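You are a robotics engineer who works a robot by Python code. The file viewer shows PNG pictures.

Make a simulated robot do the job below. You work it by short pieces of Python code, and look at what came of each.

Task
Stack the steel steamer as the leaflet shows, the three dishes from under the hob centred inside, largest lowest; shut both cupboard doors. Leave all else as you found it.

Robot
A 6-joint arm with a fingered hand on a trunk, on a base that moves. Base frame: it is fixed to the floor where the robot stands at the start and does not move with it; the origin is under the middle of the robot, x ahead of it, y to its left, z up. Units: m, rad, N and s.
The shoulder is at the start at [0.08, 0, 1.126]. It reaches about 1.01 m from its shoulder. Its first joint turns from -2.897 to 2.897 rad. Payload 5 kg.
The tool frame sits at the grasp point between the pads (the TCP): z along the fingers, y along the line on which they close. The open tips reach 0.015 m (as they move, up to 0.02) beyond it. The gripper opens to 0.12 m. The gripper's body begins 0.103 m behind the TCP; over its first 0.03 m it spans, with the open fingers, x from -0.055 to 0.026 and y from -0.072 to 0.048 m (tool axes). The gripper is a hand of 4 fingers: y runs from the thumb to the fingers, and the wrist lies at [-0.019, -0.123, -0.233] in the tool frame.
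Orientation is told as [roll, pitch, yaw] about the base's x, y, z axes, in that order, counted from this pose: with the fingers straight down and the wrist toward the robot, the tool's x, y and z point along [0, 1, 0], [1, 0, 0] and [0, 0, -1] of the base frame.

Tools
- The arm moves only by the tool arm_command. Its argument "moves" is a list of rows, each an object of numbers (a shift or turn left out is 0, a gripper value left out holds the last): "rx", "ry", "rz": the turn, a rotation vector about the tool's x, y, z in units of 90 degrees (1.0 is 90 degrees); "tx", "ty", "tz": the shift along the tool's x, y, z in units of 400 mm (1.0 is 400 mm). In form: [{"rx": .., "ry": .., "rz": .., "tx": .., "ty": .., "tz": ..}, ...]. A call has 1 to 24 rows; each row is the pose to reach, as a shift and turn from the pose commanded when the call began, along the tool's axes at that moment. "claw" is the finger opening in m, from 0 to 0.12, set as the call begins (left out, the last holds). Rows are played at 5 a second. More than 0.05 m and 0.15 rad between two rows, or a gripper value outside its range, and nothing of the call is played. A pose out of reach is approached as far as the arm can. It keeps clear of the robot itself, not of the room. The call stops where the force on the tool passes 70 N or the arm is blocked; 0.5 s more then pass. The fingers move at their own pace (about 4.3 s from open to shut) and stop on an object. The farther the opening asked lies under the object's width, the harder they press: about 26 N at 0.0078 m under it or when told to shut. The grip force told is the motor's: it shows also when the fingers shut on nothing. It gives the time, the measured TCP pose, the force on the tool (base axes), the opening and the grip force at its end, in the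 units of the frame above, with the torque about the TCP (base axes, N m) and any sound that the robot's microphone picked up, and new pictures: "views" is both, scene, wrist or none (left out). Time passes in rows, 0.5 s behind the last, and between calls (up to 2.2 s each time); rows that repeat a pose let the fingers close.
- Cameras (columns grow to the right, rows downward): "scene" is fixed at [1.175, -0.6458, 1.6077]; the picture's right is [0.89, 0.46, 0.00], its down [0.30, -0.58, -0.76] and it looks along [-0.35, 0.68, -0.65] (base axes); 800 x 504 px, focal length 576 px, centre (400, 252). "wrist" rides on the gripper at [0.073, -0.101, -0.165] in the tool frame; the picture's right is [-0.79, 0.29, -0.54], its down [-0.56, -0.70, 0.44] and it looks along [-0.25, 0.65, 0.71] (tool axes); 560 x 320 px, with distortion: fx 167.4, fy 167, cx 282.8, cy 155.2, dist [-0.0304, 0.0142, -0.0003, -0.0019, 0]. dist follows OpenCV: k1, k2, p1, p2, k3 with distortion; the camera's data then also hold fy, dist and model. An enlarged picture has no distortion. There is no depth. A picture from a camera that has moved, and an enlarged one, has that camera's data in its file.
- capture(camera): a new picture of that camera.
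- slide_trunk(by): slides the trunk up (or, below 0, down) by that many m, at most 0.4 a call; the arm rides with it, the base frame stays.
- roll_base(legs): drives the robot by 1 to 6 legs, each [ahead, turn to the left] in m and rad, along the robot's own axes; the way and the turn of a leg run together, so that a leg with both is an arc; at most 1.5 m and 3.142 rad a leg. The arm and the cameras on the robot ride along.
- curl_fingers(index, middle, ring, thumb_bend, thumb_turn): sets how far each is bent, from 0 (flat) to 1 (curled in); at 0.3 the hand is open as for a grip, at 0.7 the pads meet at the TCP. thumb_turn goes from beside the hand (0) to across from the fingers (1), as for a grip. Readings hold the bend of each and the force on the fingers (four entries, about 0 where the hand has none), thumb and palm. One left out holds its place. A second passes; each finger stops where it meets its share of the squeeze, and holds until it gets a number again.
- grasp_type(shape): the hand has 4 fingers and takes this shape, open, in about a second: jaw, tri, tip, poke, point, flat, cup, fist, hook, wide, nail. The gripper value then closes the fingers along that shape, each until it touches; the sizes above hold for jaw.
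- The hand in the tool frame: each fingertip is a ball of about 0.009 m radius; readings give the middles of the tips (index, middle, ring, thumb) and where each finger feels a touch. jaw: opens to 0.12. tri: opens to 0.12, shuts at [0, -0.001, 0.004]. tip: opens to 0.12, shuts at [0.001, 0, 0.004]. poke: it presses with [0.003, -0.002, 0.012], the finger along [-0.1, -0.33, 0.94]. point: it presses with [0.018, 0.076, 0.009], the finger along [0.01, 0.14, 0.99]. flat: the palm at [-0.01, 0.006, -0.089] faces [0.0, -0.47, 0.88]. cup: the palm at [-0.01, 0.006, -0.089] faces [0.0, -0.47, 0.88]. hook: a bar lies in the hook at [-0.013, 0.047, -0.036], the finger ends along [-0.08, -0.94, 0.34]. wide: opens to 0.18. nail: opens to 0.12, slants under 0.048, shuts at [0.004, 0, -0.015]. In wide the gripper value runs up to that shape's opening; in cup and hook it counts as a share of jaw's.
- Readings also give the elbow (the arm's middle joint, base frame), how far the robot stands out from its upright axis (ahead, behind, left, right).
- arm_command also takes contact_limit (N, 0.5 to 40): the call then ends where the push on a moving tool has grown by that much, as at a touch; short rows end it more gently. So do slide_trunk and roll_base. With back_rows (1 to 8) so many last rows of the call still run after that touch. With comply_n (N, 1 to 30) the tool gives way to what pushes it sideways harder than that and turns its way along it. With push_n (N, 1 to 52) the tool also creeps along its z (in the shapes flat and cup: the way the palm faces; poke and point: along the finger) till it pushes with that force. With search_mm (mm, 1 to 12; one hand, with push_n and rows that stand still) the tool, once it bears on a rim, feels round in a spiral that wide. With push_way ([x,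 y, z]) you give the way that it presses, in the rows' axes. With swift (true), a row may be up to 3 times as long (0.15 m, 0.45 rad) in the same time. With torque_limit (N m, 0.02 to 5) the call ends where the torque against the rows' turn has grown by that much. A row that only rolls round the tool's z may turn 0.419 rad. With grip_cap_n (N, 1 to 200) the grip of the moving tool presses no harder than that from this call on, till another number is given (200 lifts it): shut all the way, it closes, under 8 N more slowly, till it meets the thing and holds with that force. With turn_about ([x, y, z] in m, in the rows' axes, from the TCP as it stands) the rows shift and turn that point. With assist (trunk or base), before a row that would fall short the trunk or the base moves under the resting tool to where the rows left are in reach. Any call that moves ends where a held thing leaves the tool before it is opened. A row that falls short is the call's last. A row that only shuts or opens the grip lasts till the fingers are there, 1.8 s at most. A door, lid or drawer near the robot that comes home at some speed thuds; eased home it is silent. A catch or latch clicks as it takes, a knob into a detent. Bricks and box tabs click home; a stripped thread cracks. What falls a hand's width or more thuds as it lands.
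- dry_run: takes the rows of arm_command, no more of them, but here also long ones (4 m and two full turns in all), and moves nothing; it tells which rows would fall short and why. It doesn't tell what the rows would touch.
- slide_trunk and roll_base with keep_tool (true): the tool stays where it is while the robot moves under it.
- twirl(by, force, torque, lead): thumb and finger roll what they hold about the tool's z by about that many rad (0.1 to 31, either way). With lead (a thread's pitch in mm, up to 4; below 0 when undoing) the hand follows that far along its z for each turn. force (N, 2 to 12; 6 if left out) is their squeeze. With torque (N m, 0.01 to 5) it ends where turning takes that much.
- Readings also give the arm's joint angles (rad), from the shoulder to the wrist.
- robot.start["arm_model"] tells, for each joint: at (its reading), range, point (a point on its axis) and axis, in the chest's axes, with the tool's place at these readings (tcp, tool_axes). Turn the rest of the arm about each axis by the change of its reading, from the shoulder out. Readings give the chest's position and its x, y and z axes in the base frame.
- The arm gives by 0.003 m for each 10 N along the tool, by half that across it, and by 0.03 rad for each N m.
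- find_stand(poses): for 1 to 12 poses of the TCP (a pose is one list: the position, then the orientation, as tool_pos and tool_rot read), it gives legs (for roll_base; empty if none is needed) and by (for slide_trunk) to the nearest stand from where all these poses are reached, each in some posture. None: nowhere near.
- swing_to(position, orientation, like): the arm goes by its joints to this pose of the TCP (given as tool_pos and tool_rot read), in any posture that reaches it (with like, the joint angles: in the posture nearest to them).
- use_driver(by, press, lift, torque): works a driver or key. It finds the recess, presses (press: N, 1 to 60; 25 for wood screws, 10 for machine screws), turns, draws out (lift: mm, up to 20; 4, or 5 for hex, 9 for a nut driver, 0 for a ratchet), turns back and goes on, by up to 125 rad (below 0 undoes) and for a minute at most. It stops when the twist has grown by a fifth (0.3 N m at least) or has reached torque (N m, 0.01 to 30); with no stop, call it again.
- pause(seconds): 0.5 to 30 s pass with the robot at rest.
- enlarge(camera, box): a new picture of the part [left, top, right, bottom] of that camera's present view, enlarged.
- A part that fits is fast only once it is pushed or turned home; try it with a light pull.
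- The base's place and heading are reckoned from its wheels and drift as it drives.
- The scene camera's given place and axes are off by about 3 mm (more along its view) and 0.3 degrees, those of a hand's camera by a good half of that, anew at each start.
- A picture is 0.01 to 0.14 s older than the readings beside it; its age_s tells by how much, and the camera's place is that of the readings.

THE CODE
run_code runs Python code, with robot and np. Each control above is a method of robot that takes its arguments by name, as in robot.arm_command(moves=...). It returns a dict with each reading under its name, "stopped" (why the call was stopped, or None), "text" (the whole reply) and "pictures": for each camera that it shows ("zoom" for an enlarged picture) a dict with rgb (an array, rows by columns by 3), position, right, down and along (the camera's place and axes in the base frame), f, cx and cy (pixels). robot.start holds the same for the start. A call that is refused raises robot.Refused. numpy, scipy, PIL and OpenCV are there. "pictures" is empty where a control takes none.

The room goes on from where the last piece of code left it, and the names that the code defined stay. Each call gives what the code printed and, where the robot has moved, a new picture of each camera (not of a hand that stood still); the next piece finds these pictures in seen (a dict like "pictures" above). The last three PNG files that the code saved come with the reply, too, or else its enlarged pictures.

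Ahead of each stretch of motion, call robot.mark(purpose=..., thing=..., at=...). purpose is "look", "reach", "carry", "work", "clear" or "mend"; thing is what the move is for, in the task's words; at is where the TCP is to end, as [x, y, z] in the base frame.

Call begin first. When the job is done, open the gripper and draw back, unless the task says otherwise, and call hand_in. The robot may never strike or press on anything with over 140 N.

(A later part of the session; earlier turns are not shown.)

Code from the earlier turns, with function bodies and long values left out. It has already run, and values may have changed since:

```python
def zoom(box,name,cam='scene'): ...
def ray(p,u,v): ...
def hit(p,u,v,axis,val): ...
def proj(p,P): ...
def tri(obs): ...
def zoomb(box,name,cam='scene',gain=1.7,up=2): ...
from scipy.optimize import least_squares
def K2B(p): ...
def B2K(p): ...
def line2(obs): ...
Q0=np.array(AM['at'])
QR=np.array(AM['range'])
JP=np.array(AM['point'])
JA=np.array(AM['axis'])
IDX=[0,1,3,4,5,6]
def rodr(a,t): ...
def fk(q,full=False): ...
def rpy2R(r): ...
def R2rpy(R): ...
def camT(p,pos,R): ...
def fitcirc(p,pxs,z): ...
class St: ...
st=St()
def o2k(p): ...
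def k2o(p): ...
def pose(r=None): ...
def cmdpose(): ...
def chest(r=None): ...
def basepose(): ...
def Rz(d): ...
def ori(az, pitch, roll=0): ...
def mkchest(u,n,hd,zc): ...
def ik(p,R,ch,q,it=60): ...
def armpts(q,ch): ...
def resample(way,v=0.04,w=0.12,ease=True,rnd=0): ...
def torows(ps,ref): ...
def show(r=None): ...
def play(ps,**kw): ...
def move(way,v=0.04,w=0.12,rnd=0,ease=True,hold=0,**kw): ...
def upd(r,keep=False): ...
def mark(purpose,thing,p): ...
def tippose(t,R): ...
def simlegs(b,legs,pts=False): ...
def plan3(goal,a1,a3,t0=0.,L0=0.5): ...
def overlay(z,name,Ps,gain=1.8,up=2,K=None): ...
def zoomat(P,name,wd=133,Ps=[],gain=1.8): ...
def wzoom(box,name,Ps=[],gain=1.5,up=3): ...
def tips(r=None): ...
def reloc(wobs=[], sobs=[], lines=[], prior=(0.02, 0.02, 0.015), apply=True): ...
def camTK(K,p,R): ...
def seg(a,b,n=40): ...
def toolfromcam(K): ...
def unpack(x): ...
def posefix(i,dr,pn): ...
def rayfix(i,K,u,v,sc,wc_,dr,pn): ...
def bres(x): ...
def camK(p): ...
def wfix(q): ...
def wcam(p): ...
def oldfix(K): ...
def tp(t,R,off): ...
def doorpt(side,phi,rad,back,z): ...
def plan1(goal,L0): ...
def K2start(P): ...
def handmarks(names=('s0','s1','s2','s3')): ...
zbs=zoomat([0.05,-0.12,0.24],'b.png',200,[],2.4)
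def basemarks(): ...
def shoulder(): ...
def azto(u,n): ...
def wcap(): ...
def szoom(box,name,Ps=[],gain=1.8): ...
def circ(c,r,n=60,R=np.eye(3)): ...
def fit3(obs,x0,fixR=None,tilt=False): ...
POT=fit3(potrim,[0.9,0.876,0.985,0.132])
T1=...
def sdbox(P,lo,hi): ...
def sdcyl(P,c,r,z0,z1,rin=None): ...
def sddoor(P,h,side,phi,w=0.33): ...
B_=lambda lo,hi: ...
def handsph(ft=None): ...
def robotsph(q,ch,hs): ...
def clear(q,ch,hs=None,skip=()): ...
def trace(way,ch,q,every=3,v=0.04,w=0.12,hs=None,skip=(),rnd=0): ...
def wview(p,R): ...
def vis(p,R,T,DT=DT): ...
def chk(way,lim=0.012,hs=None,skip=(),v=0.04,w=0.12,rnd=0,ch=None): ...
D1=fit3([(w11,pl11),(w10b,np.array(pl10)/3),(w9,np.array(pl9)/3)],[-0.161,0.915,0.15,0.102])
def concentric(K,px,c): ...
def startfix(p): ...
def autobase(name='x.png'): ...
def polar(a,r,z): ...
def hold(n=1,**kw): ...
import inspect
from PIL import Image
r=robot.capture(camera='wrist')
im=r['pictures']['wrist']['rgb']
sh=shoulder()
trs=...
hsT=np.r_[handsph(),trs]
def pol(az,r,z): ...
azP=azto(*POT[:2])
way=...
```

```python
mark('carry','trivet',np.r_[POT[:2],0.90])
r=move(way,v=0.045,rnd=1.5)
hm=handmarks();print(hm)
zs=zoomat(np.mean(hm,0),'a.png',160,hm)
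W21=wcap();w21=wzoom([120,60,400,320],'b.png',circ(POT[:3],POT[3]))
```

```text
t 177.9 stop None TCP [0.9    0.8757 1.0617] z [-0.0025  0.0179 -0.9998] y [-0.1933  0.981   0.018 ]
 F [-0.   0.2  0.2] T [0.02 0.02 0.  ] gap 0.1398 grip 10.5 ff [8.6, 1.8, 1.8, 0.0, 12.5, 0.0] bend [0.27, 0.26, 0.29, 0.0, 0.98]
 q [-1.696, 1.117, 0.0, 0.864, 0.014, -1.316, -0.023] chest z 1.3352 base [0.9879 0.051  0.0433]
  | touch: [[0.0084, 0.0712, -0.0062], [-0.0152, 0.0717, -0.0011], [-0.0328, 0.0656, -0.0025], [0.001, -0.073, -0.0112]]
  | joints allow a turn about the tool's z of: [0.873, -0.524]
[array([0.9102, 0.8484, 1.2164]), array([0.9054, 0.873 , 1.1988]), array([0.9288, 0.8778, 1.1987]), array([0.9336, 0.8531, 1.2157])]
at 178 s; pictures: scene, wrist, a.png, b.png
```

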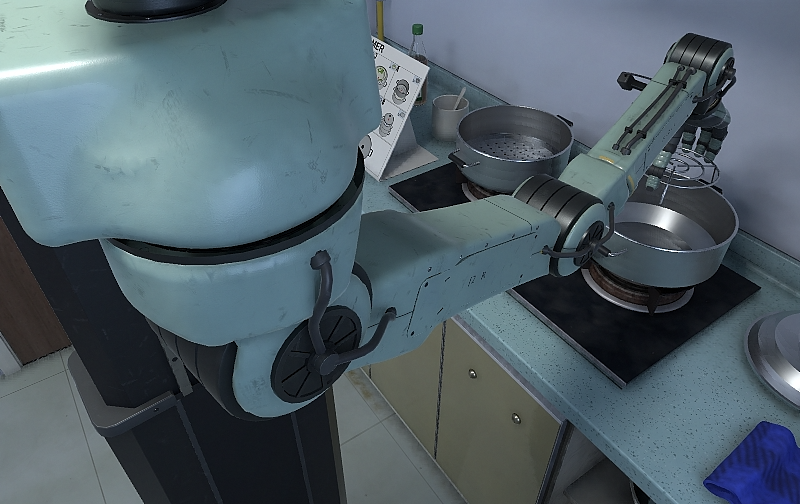

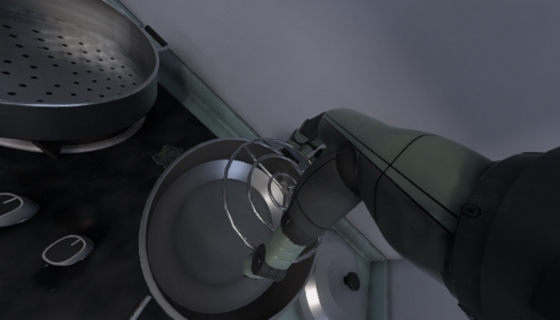

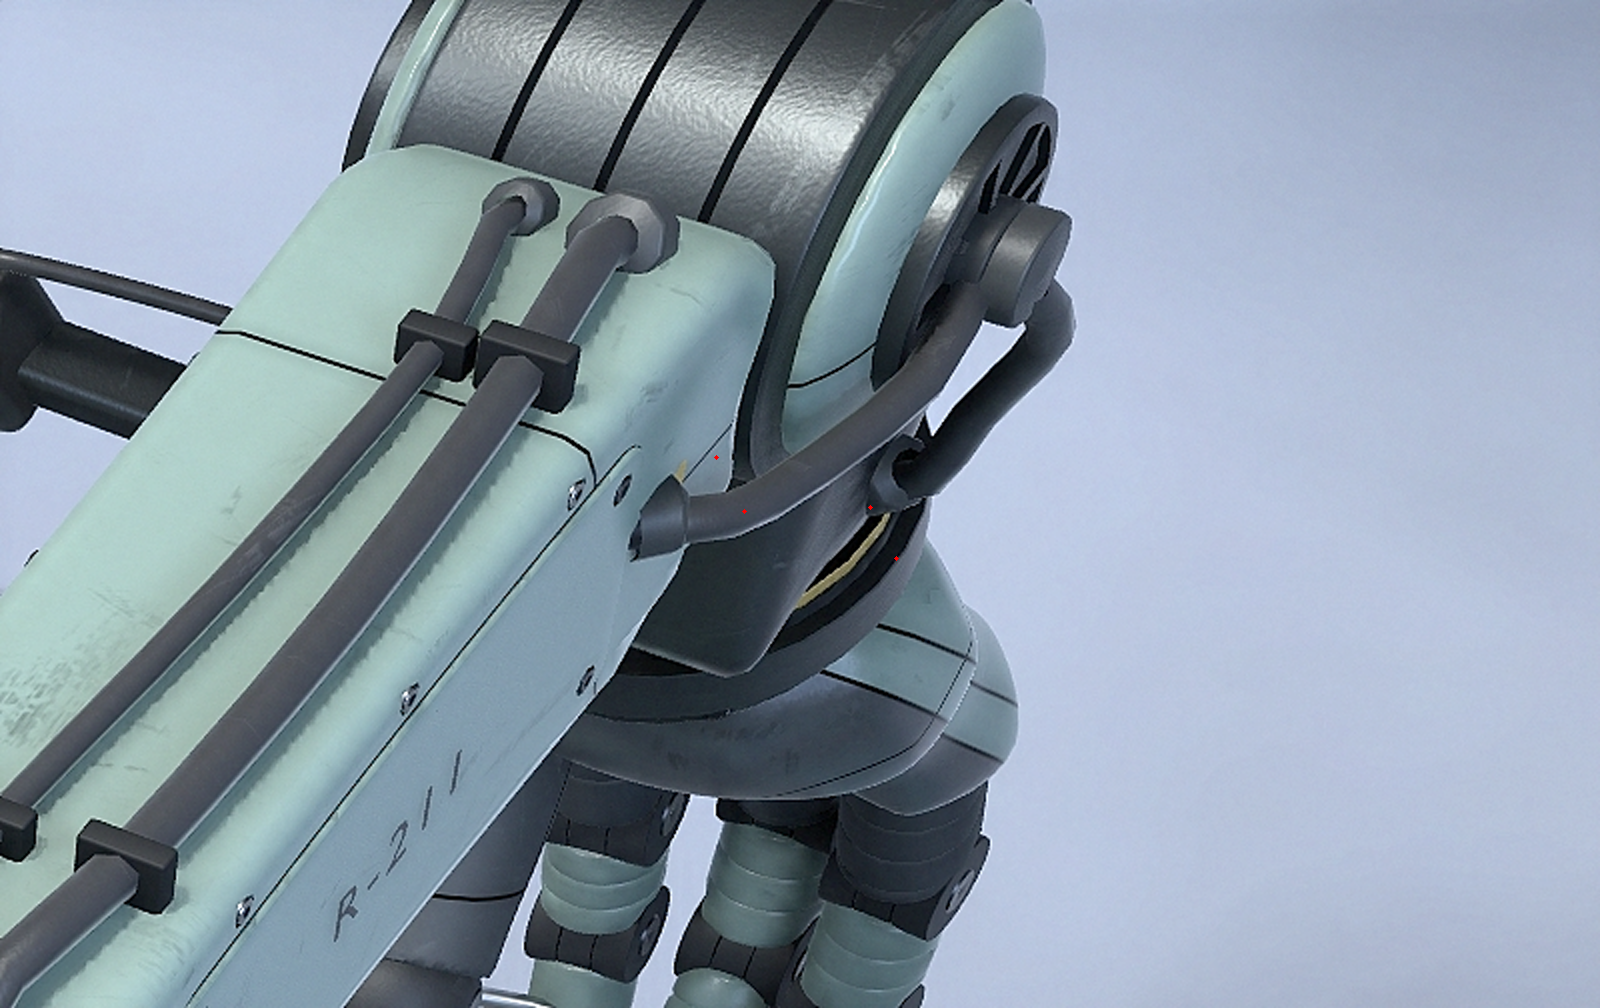

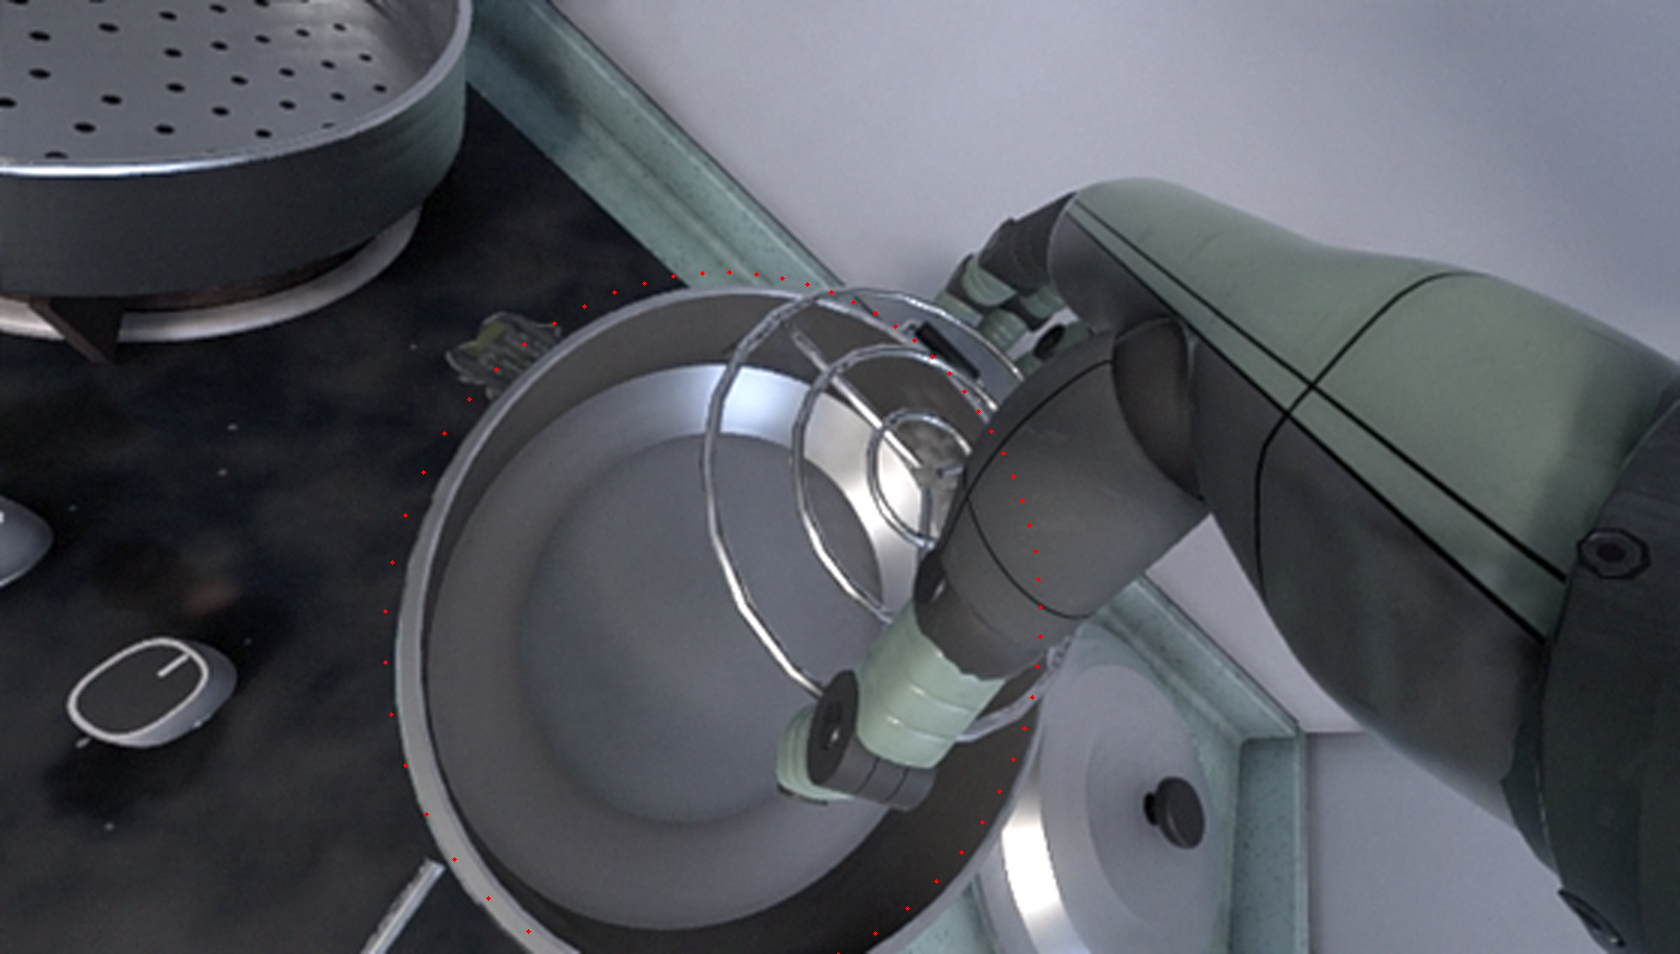

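```python
def rimloc(obs,prior=(0.03,0.03,0.015),apply=True,pts=[]):
    # obs: (K, pixels, circle[u,n,z,R])
    c=pose()[0]*[1,1,0]
    def res(x):
        R=Rz(np.degrees(x[2]));e=[]
        for K,px,C in obs:
            for u,v in px:
                P=hit(K,u,v,2,C[2]);d=P-K['position'];P=R@(P-c)+c+[x[0],x[1],0]
                rr=P[:2]-C[:2];nr=np.r_[rr/np.linalg.norm(rr),0];sl=np.sqrt(1+((R@d)@nr/d[2])**2)
                e.append((np.linalg.norm(rr)-C[3])/(0.001*sl))
        for K,u,v,P in pts:
            o,d=ray(K,u,v);o=R@(o-c)+c+[x[0],x[1],0];d=R@d;w=np.array(P)-o;e+=list(np.cross(d,w)/(0.0005+0.001*np.linalg.norm(w)))
        return np.r_[e,x/np.array(prior)]
    s=least_squares(res,np.zeros(3));x=s.x
    print('rimloc',x,'sd',np.sqrt(np.diag(np.linalg.inv(s.jac.T@s.jac))),'res',np.round(s.fun,1))
    R=Rz(np.degrees(x[2]))
    if apply: st.Rc=R@st.Rc;st.tc=R@(st.tc-c)+c+[x[0],x[1],0]
    def fix(K):
        q=dict(K);q['position']=R@(K['position']-c)+c+[x[0],x[1],0]
        for k in ('right','down','along'): q[k]=R@K[k]
        return q
    return fix
pr=np.array([(720,287),(640,300),(560,344),(500,394),(450,467),(415,545),(397,640),(400,730),(425,805),(470,878),(530,945),(900,953),(975,872),(1020,790)])/3
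t1r=np.array([(0,175),(120,177),(250,163),(350,134),(420,95),(460,50),(472,10)])/3
print(fitcirc(w21,pr,POT[2]))
fx=rimloc([(w21,pr,POT),(w21,t1r,np.r_[T1[:3],0.131])],apply=False)
K=fx(w21)
bt=np.array([(720,434),(620,460),(550,540),(522,630),(545,730),(610,800),(690,822),(780,800),(878,580),(850,505),(800,455)])/3
cn=np.array([(720,366),(600,393),(500,470),(445,570),(428,670),(450,790),(520,885),(640,927),(780,900),(880,830)])/3
for z_ in (0.855,0.865,0.875,0.885,0.895): print(z_,fitcirc(K,bt,z_),fitcirc(K,cn,z_))
zs=szoom([590,110,770,300],'a.png',circ(POT[:3],POT[3]))
```

```text
(array([0.9078, 0.8702]), 0.1317, 0.0006)
rimloc [-0.0089  0.0027  0.0141] sd [0.0003 0.0004 0.0025] res [ 0.6  1.9  0.7  1.3  0.5  0.9  0.9  1.   0.  -1.1 -0.8  0.5 -0.3 -0.4
  1.6  2.1  1.8  0.8  0.2  0.6  1.6 -0.3  0.1  0.9]
0.855 (array([0.9027, 0.879 ]), 0.1006, 0.0013) (array([0.9082, 0.89  ]), 0.1469, 0.0011)
0.865 (array([0.9011, 0.8758]), 0.0979, 0.0013) (array([0.9065, 0.8865]), 0.1429, 0.001)
0.875 (array([0.8995, 0.8727]), 0.0952, 0.0012) (array([0.9047, 0.8831]), 0.1389, 0.001)
0.885 (array([0.8979, 0.8695]), 0.0924, 0.0012) (array([0.9029, 0.8796]), 0.1349, 0.001)
0.895 (array([0.8962, 0.8664]), 0.0897, 0.0012) (array([0.9012, 0.8762]), 0.1309, 0.0009)
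at 178 s; pictures: a.png
```

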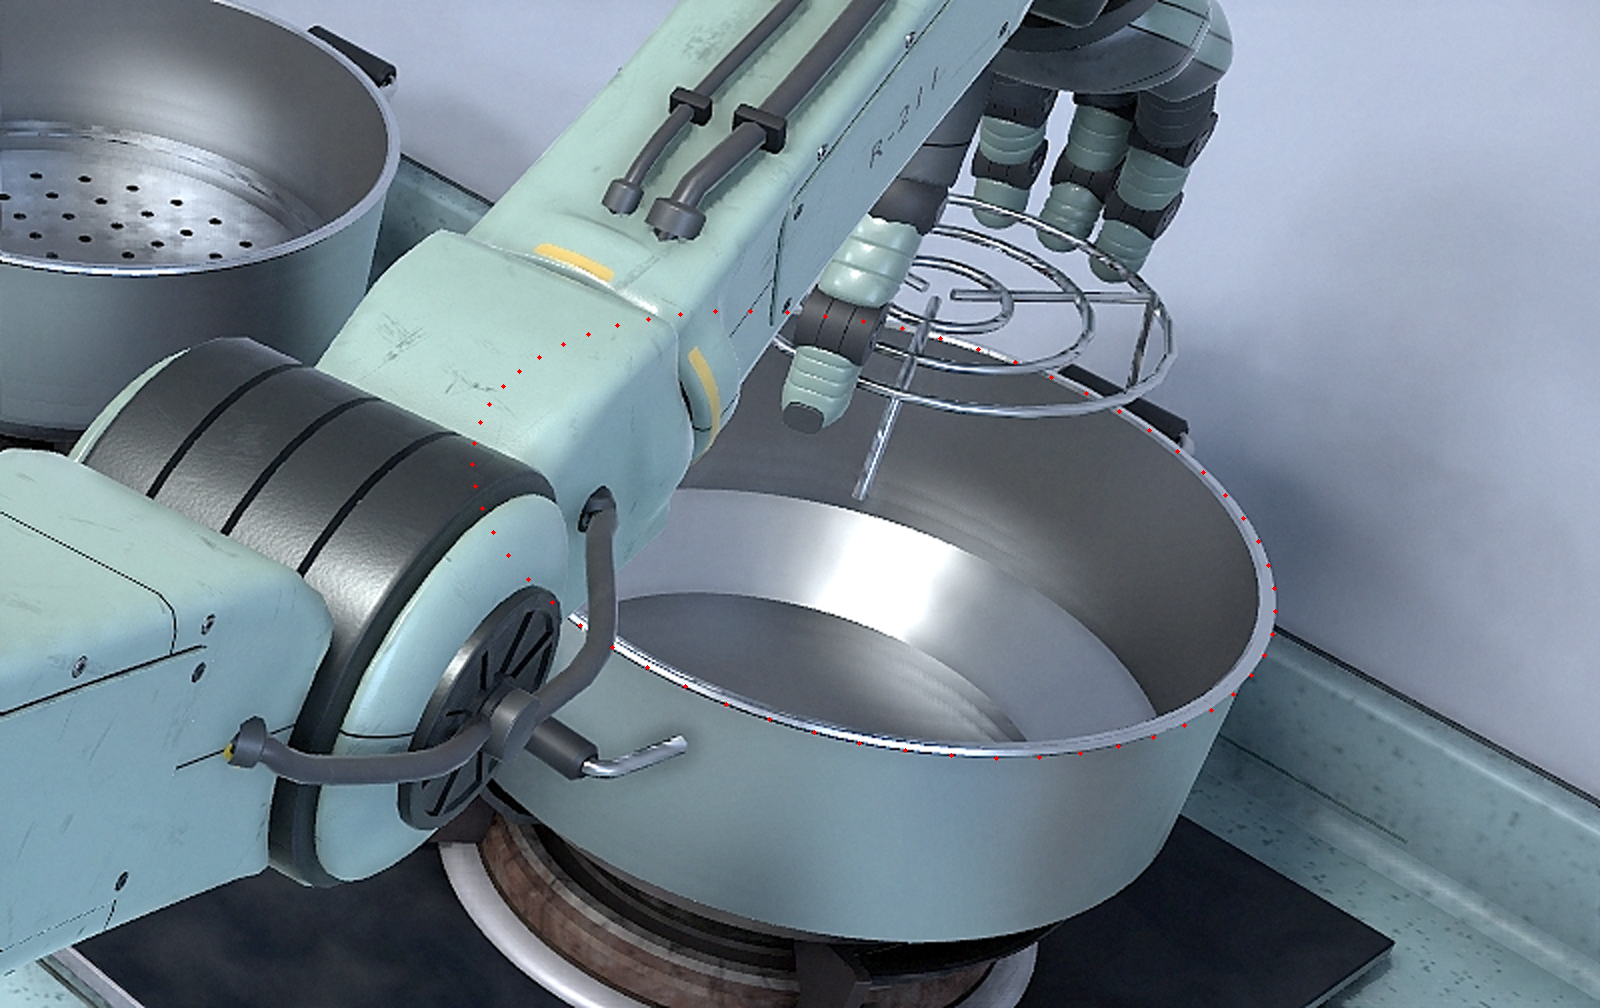

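```python
fx=rimloc([(w21,pr,POT),(w21,t1r,np.r_[T1[:3],0.131])],prior=(0.03,0.03,0.004));w21=fx(w21)
rw=np.array([(870,290),(800,303),(740,350),(712,420),(707,500),(725,575),(770,645),(815,688),(990,728),(1040,690),(930,303),(1000,355)])/3
rs=np.array([(960,201),(1040,218),(1100,252),(1150,295),(1172,345),(1150,390),(1100,407),(1030,412),(950,408),(880,394),(785,347)])/2
x=fit3([(w21,rw),(zs,rs)],[0.9,0.87,1.07,0.072,0,0],tilt=True)
x2=fit3([(w21,rw)],[0.9,0.87,1.07,0.072,0,0],tilt=True,fixR=0.0722)
p,R=pose();print(p,R.T@(x[:3]-p),R.T@(x2[:3]-p),cmdpose()[0],basepose())
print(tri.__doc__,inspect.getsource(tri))
```

```text
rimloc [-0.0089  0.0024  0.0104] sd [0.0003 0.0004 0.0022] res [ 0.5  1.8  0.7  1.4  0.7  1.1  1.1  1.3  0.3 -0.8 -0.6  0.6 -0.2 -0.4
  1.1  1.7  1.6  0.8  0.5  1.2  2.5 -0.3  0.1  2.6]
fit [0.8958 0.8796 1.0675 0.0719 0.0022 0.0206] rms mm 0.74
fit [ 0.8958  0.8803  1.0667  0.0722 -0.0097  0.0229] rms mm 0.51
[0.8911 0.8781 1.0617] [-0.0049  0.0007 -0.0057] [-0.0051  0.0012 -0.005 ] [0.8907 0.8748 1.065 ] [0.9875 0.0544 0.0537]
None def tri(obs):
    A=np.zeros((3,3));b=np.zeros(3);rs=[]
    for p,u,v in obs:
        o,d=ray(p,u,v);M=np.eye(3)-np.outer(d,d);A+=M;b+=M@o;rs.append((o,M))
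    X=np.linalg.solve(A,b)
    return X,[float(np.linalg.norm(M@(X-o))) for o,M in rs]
at 178 s; pictures: none, as the robot has not moved
```

```python
pc,Rc0=cmdpose();p,R=pose();sag=p-pc
Rn=ori(azP+0.6,88)
tgt=np.r_[POT[:2],0.926]-Rn@np.array([-0.005,0.001,-0.0055])-sag
way=[(np.r_[tgt[:2],1.02],Rn),(tgt,Rn)]
q=trace([cmdpose()]+way,chest(),st.r['joint angles'],2,hs=handsph()[:6])
chk(way,hs=handsph()[:6])
r=move(way,v=0.035)
r=move([(tgt-[0,0,0.016],Rn)],v=0.003,ease=False,contact_limit=2.0)
zs=szoom([590,110,770,300],'a.png',circ(np.r_[POT[:2],0.916],0.0722))
w22=wzoom([120,60,400,320],'b.png',np.r_[circ(POT[:3],POT[3]),circ(np.r_[POT[:2],0.916],0.0722)])
```

```text
0 [0.891 0.875 1.065] q [-1.7   1.11  0.89  0.02 -1.34 -0.03] e 0.0 wr [0.94 0.75 1.3 ] (0.191, 'pot', 2)
2 [0.895 0.867 1.004] q [-1.69  1.    0.94  0.02 -1.26 -0.03] e 0.0 wr [0.94 0.74 1.23] (0.132, 'pot', 1)
4 [0.895 0.867 0.937] q [-1.69  0.95  0.83  0.02 -1.11 -0.03] e 0.0 wr [0.94 0.74 1.17] (0.076, 'pot', 1)
5 [0.895 0.867 0.924] q [-1.69  0.95  0.81  0.02 -1.07 -0.03] e 0.0 wr [0.94 0.74 1.15] (0.067, 'pot', 1)
  min clearance (0.067, 'pot', 1, 5)
t 179.7 stop None TCP [0.8955 0.8706 0.921 ] z [-0.0051  0.0296 -0.9995] y [-0.2024  0.9788  0.03  ]
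 F [ 0.9  0.1 -1.1] T [ 0.02  0.03 -0.02] gap 0.1398 grip 9.9 ff [8.7, 2.1, 2.2, 0.1, 13.1, 0.1] bend [0.27, 0.26, 0.29, 0.0, 0.98]
 q [-1.693, 0.965, 0.0, 0.756, 0.019, -1.044, -0.031] chest z 1.3352 base [0.9875 0.0544 0.0537]
  | touch: [[0.0086, 0.0704, -0.0061], [-0.0154, 0.072, -0.001], [-0.0331, 0.0655, -0.0028], [0.0003, -0.0749, -0.0114]]
  | joints allow a turn about the tool's z of: [0.698, -0.349]
t 181.6 stop stopped in row 6: the force on the tool changed by as much as was asked; the commanded pose now lies on the row's line, as far along as the tool got TCP [0.8962 0.87   0.9077] z [-0.0045  0.0317 -0.9995] y [-0.2024  0.9788  0.032 ]
 F [0.4 0.1 0.8] T [0.07 0.   0.  ] gap 0.1399 grip 10.1 ff [9.3, 2.0, 2.0, 0.0, 13.7, 0.0] bend [0.27, 0.26, 0.29, 0.0, 0.98]
 q [-1.691, 0.96, 0.0, 0.728, 0.019, -1.009, -0.033] chest z 1.3352 base [0.9875 0.0544 0.0537]
  | touch: [[0.0082, 0.0714, -0.006], [-0.0155, 0.072, -0.0021], [-0.0331, 0.065, -0.0032], [0.0009, -0.0738, -0.0109]]
  | joints allow a turn about the tool's z of: [0.698, -0.349]
  | stopped in row 6: the force on the tool changed by as much as was asked; the commanded pose now lies on the row's line, as far along as the tool got
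at 182 s; pictures: scene, wrist, a.png, b.png
```

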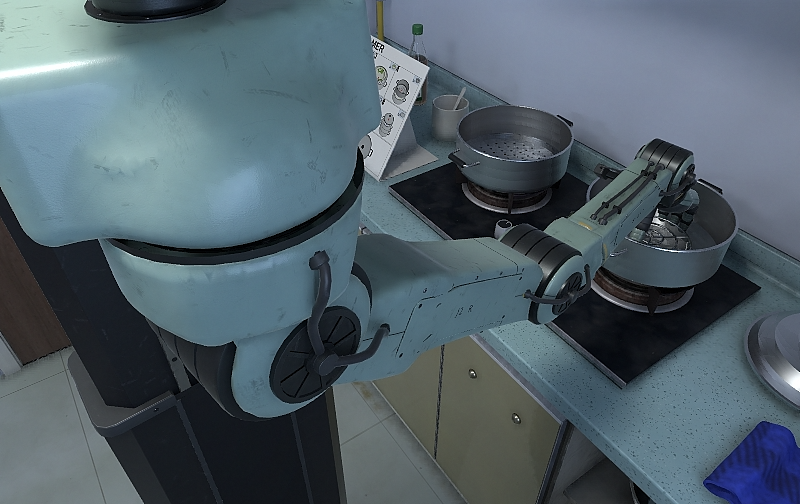

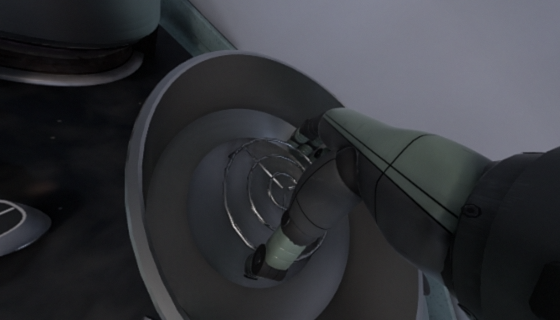

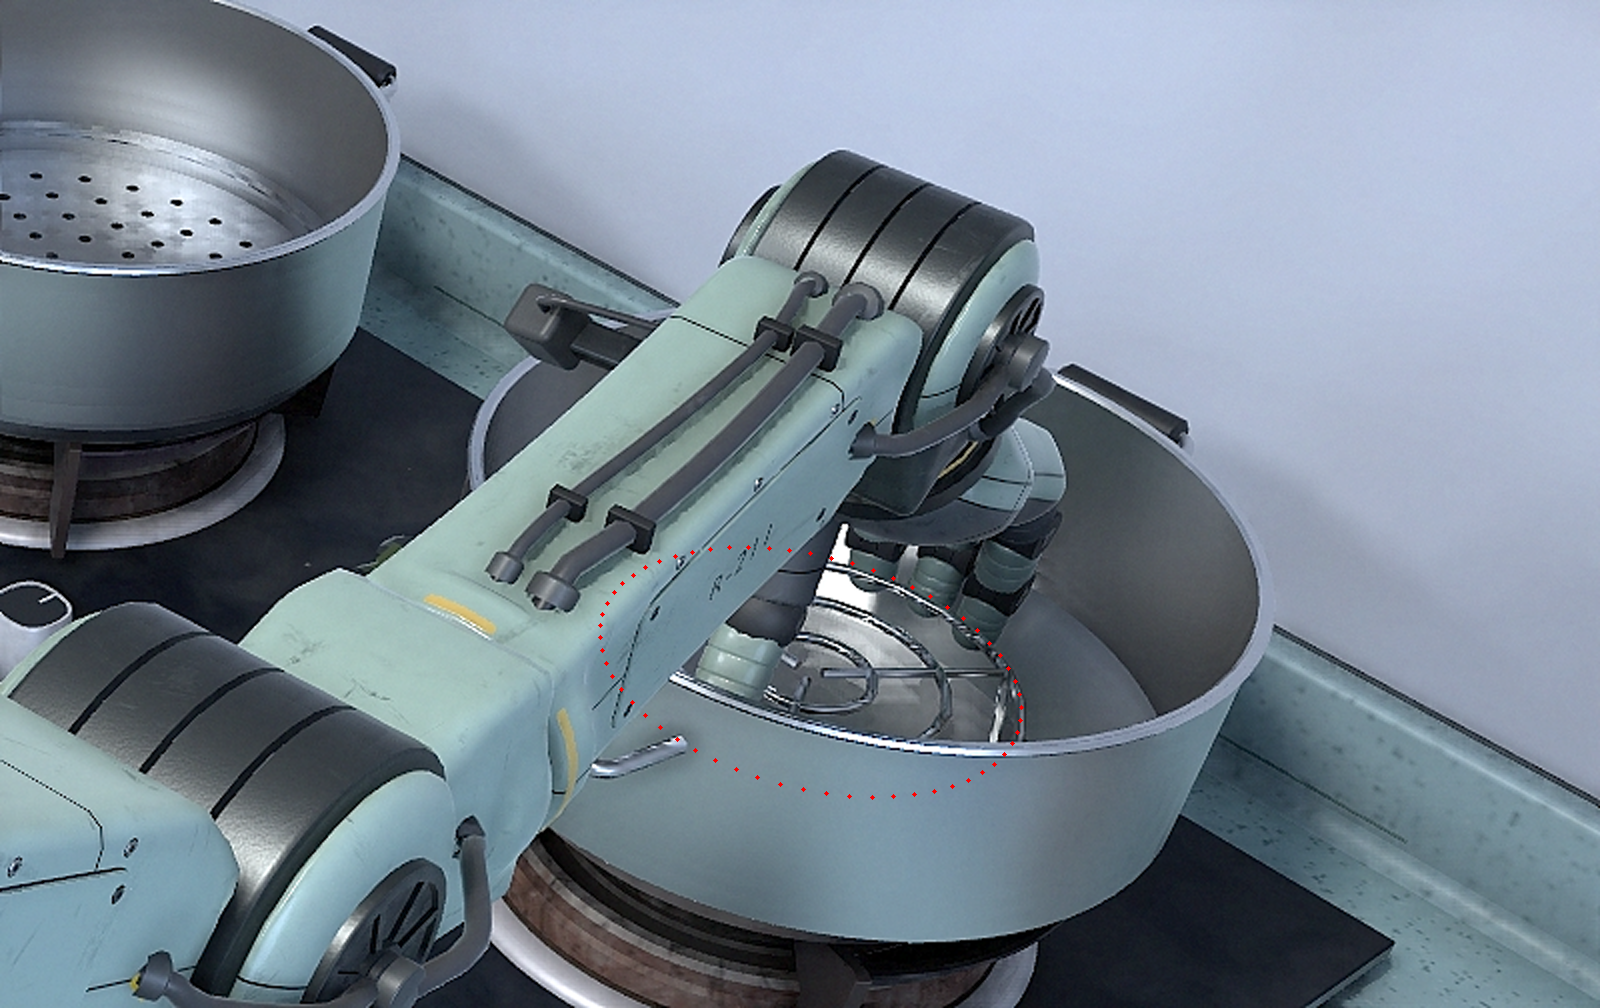

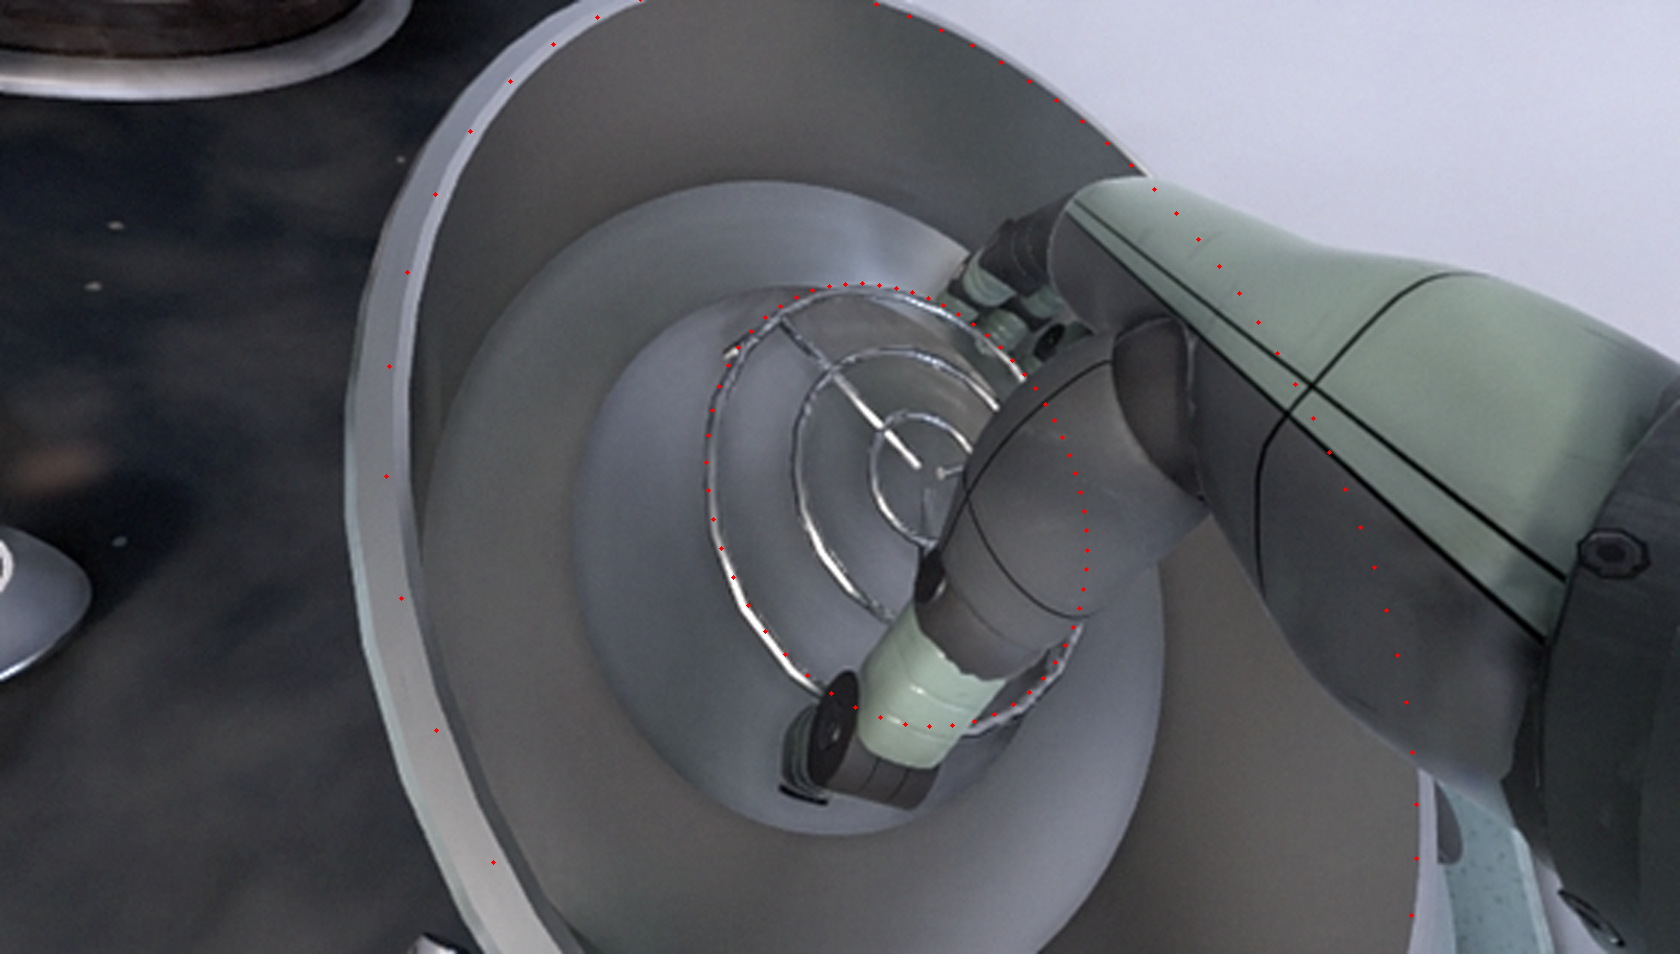

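```python
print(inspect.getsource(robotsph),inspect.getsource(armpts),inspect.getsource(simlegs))
print(np.round(JP,3),np.round(JA,2),Q0)
TH7=np.array([0,-0.012,0.004])
def dishgrip(D,az,pit,r=0.082,dz=-0.027):
    e=-np.array([np.cos(np.radians(az)),np.sin(np.radians(az)),0])
    return tp(np.array(D[:3])+r*e+[0,0,dz],ori(az,pit),TH7)
hsD=handsph([[0.008,0.045,0.004],[-0.014,0.045,0.005],[-0.036,0.045,0],[0,-0.012,0.004]])
for b in [(0.07,0.12,10),(0.07,0.12,20),(0.06,0.10,30),(0.04,0.07,45),(0.03,0.06,60),(0.02,0.04,90)]:
  for az in (95,102):
    for pit in (36,40):
        ch=mkchest(*b,0.725);p,R=dishgrip(D1,az,pit)
        q,e=ik(p,R,ch,[-np.radians(110-b[2]),0.5,0,0.6,0,0.5,0]);print(b,az,pit,np.round(q[IDX],2),round(e,3),clear(q,ch,hsD,skip=('plinth',)),clear(q,ch,hsD[:6]),round(np.hypot(b[0]+0.28,b[1]-0.228),3))
```

```text
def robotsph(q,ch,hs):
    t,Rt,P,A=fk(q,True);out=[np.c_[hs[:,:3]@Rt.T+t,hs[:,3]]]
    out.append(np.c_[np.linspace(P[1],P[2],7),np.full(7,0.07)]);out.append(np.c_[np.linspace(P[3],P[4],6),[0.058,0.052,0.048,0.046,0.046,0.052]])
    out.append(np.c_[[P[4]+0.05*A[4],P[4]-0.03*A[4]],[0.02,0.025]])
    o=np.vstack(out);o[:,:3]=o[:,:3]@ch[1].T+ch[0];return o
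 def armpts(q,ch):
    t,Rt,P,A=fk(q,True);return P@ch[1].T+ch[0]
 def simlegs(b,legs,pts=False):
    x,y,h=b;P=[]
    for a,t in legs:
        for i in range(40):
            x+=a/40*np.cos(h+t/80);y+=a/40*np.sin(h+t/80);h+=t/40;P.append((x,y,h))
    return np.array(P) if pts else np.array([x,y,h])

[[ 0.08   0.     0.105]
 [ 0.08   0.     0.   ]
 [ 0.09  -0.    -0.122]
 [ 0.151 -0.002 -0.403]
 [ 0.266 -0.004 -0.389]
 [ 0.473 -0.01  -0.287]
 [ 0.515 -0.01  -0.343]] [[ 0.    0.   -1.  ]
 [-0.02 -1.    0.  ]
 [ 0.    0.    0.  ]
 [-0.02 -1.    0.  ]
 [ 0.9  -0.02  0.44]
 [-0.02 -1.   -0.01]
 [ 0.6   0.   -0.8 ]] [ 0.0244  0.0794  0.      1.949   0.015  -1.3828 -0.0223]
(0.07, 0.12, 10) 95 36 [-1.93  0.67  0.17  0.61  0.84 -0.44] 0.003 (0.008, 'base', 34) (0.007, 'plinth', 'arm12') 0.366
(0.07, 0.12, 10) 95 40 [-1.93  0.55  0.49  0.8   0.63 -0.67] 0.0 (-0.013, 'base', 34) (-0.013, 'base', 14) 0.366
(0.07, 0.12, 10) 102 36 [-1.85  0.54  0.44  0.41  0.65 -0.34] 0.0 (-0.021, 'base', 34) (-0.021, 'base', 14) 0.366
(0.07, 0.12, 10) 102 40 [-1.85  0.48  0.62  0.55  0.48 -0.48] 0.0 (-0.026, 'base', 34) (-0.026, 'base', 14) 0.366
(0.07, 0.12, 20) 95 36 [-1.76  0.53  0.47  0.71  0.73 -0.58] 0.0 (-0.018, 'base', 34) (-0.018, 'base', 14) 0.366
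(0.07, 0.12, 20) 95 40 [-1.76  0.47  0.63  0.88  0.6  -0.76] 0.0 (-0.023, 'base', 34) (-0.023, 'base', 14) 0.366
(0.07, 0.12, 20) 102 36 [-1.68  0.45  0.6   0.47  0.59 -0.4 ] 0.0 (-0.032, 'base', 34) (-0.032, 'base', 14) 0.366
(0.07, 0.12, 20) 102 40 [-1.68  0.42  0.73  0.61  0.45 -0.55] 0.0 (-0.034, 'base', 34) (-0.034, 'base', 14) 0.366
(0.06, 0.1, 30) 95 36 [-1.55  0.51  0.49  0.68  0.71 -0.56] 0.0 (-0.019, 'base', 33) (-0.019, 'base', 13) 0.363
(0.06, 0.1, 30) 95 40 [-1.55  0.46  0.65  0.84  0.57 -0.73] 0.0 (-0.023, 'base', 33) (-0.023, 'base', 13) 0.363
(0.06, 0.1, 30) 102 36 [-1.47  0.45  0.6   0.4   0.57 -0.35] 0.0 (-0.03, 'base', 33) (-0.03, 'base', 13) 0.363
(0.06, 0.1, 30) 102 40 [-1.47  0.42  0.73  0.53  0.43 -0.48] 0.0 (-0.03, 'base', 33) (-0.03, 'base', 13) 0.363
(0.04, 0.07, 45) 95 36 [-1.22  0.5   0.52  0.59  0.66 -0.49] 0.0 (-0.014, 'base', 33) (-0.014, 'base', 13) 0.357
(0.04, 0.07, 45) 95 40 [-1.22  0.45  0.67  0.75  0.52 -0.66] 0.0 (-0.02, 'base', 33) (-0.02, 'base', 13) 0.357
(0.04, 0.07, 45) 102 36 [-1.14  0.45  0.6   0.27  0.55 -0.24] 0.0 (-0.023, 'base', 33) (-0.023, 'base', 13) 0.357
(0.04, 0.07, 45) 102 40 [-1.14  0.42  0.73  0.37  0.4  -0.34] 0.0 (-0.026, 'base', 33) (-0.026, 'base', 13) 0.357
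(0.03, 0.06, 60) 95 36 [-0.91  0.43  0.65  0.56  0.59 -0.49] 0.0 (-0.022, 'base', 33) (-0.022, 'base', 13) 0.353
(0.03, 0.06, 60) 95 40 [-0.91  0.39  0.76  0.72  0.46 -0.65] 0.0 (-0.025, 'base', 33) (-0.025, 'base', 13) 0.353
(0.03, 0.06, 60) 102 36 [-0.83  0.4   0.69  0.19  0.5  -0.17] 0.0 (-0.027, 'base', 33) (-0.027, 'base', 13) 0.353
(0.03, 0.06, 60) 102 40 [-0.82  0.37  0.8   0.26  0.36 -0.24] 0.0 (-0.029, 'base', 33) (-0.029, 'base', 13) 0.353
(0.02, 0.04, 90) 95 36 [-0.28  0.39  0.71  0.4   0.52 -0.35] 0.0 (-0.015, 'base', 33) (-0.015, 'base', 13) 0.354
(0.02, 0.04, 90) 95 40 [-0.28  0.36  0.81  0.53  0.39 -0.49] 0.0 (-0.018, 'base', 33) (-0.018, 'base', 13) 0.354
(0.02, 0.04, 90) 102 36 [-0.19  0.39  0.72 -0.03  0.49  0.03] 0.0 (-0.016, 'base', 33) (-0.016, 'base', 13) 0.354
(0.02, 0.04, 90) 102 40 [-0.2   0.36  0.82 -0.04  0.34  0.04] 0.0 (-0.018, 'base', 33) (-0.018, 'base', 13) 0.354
at 182 s; pictures: none, as the robot has not moved
```

```python
def relpose(b,p,R):
    c=basepose();Q=Rz(np.degrees(c[2])-b[2]);return Q@(p-[b[0],b[1],0])+[c[0],c[1],0],Q@R
def fs(b,poses):
    L=[]
    for p,R in poses:
        p,R=relpose(b,p,R);L.append([float(x) for x in np.r_[k2o(p),R2rpy(st.Rc.T@R)]])
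    return robot.find_stand(poses=L)
b=(0.07,0.12,10)
p,R=relpose(b,*dishgrip(D1,100,38))
r=robot.dry_run(moves=torows([(p,R)],cmdpose()));print(r['text'])
r=fs(b,[dishgrip(D1,100,38)]);print(r['text'],r.keys())
Image.fromarray(np.clip(robot.start['pictures']['scene']['rgb']*1.6,0,255).astype(np.uint8)).resize((1600,1008),Image.LANCZOS).save('a.png')
overlay(zbs,'b.png',[],K=zbs)
```

```text
would fall short: row 1 (row 1: the arm is stretched; short by 0.612 m and 0.698 rad; the last pose is in reach with the trunk moved by -0.6 m; with assist the robot looks for a place from which the rows are in reach)
fingertips at the last pose, as now bent (base frame): [[1.185, 0.291, 0.2], [1.206, 0.282, 0.2], [1.223, 0.268, 0.195], [1.145, 0.198, 0.076]]
legs: [[0.0, -1.571], [-0.15, 0.0], [0.0, 1.571]]
by: -0.6 dict_keys(['stopped', 'text', 'legs', 'by', 'pictures'])
at 182 s; pictures: scene, wrist, a.png, b.png
```

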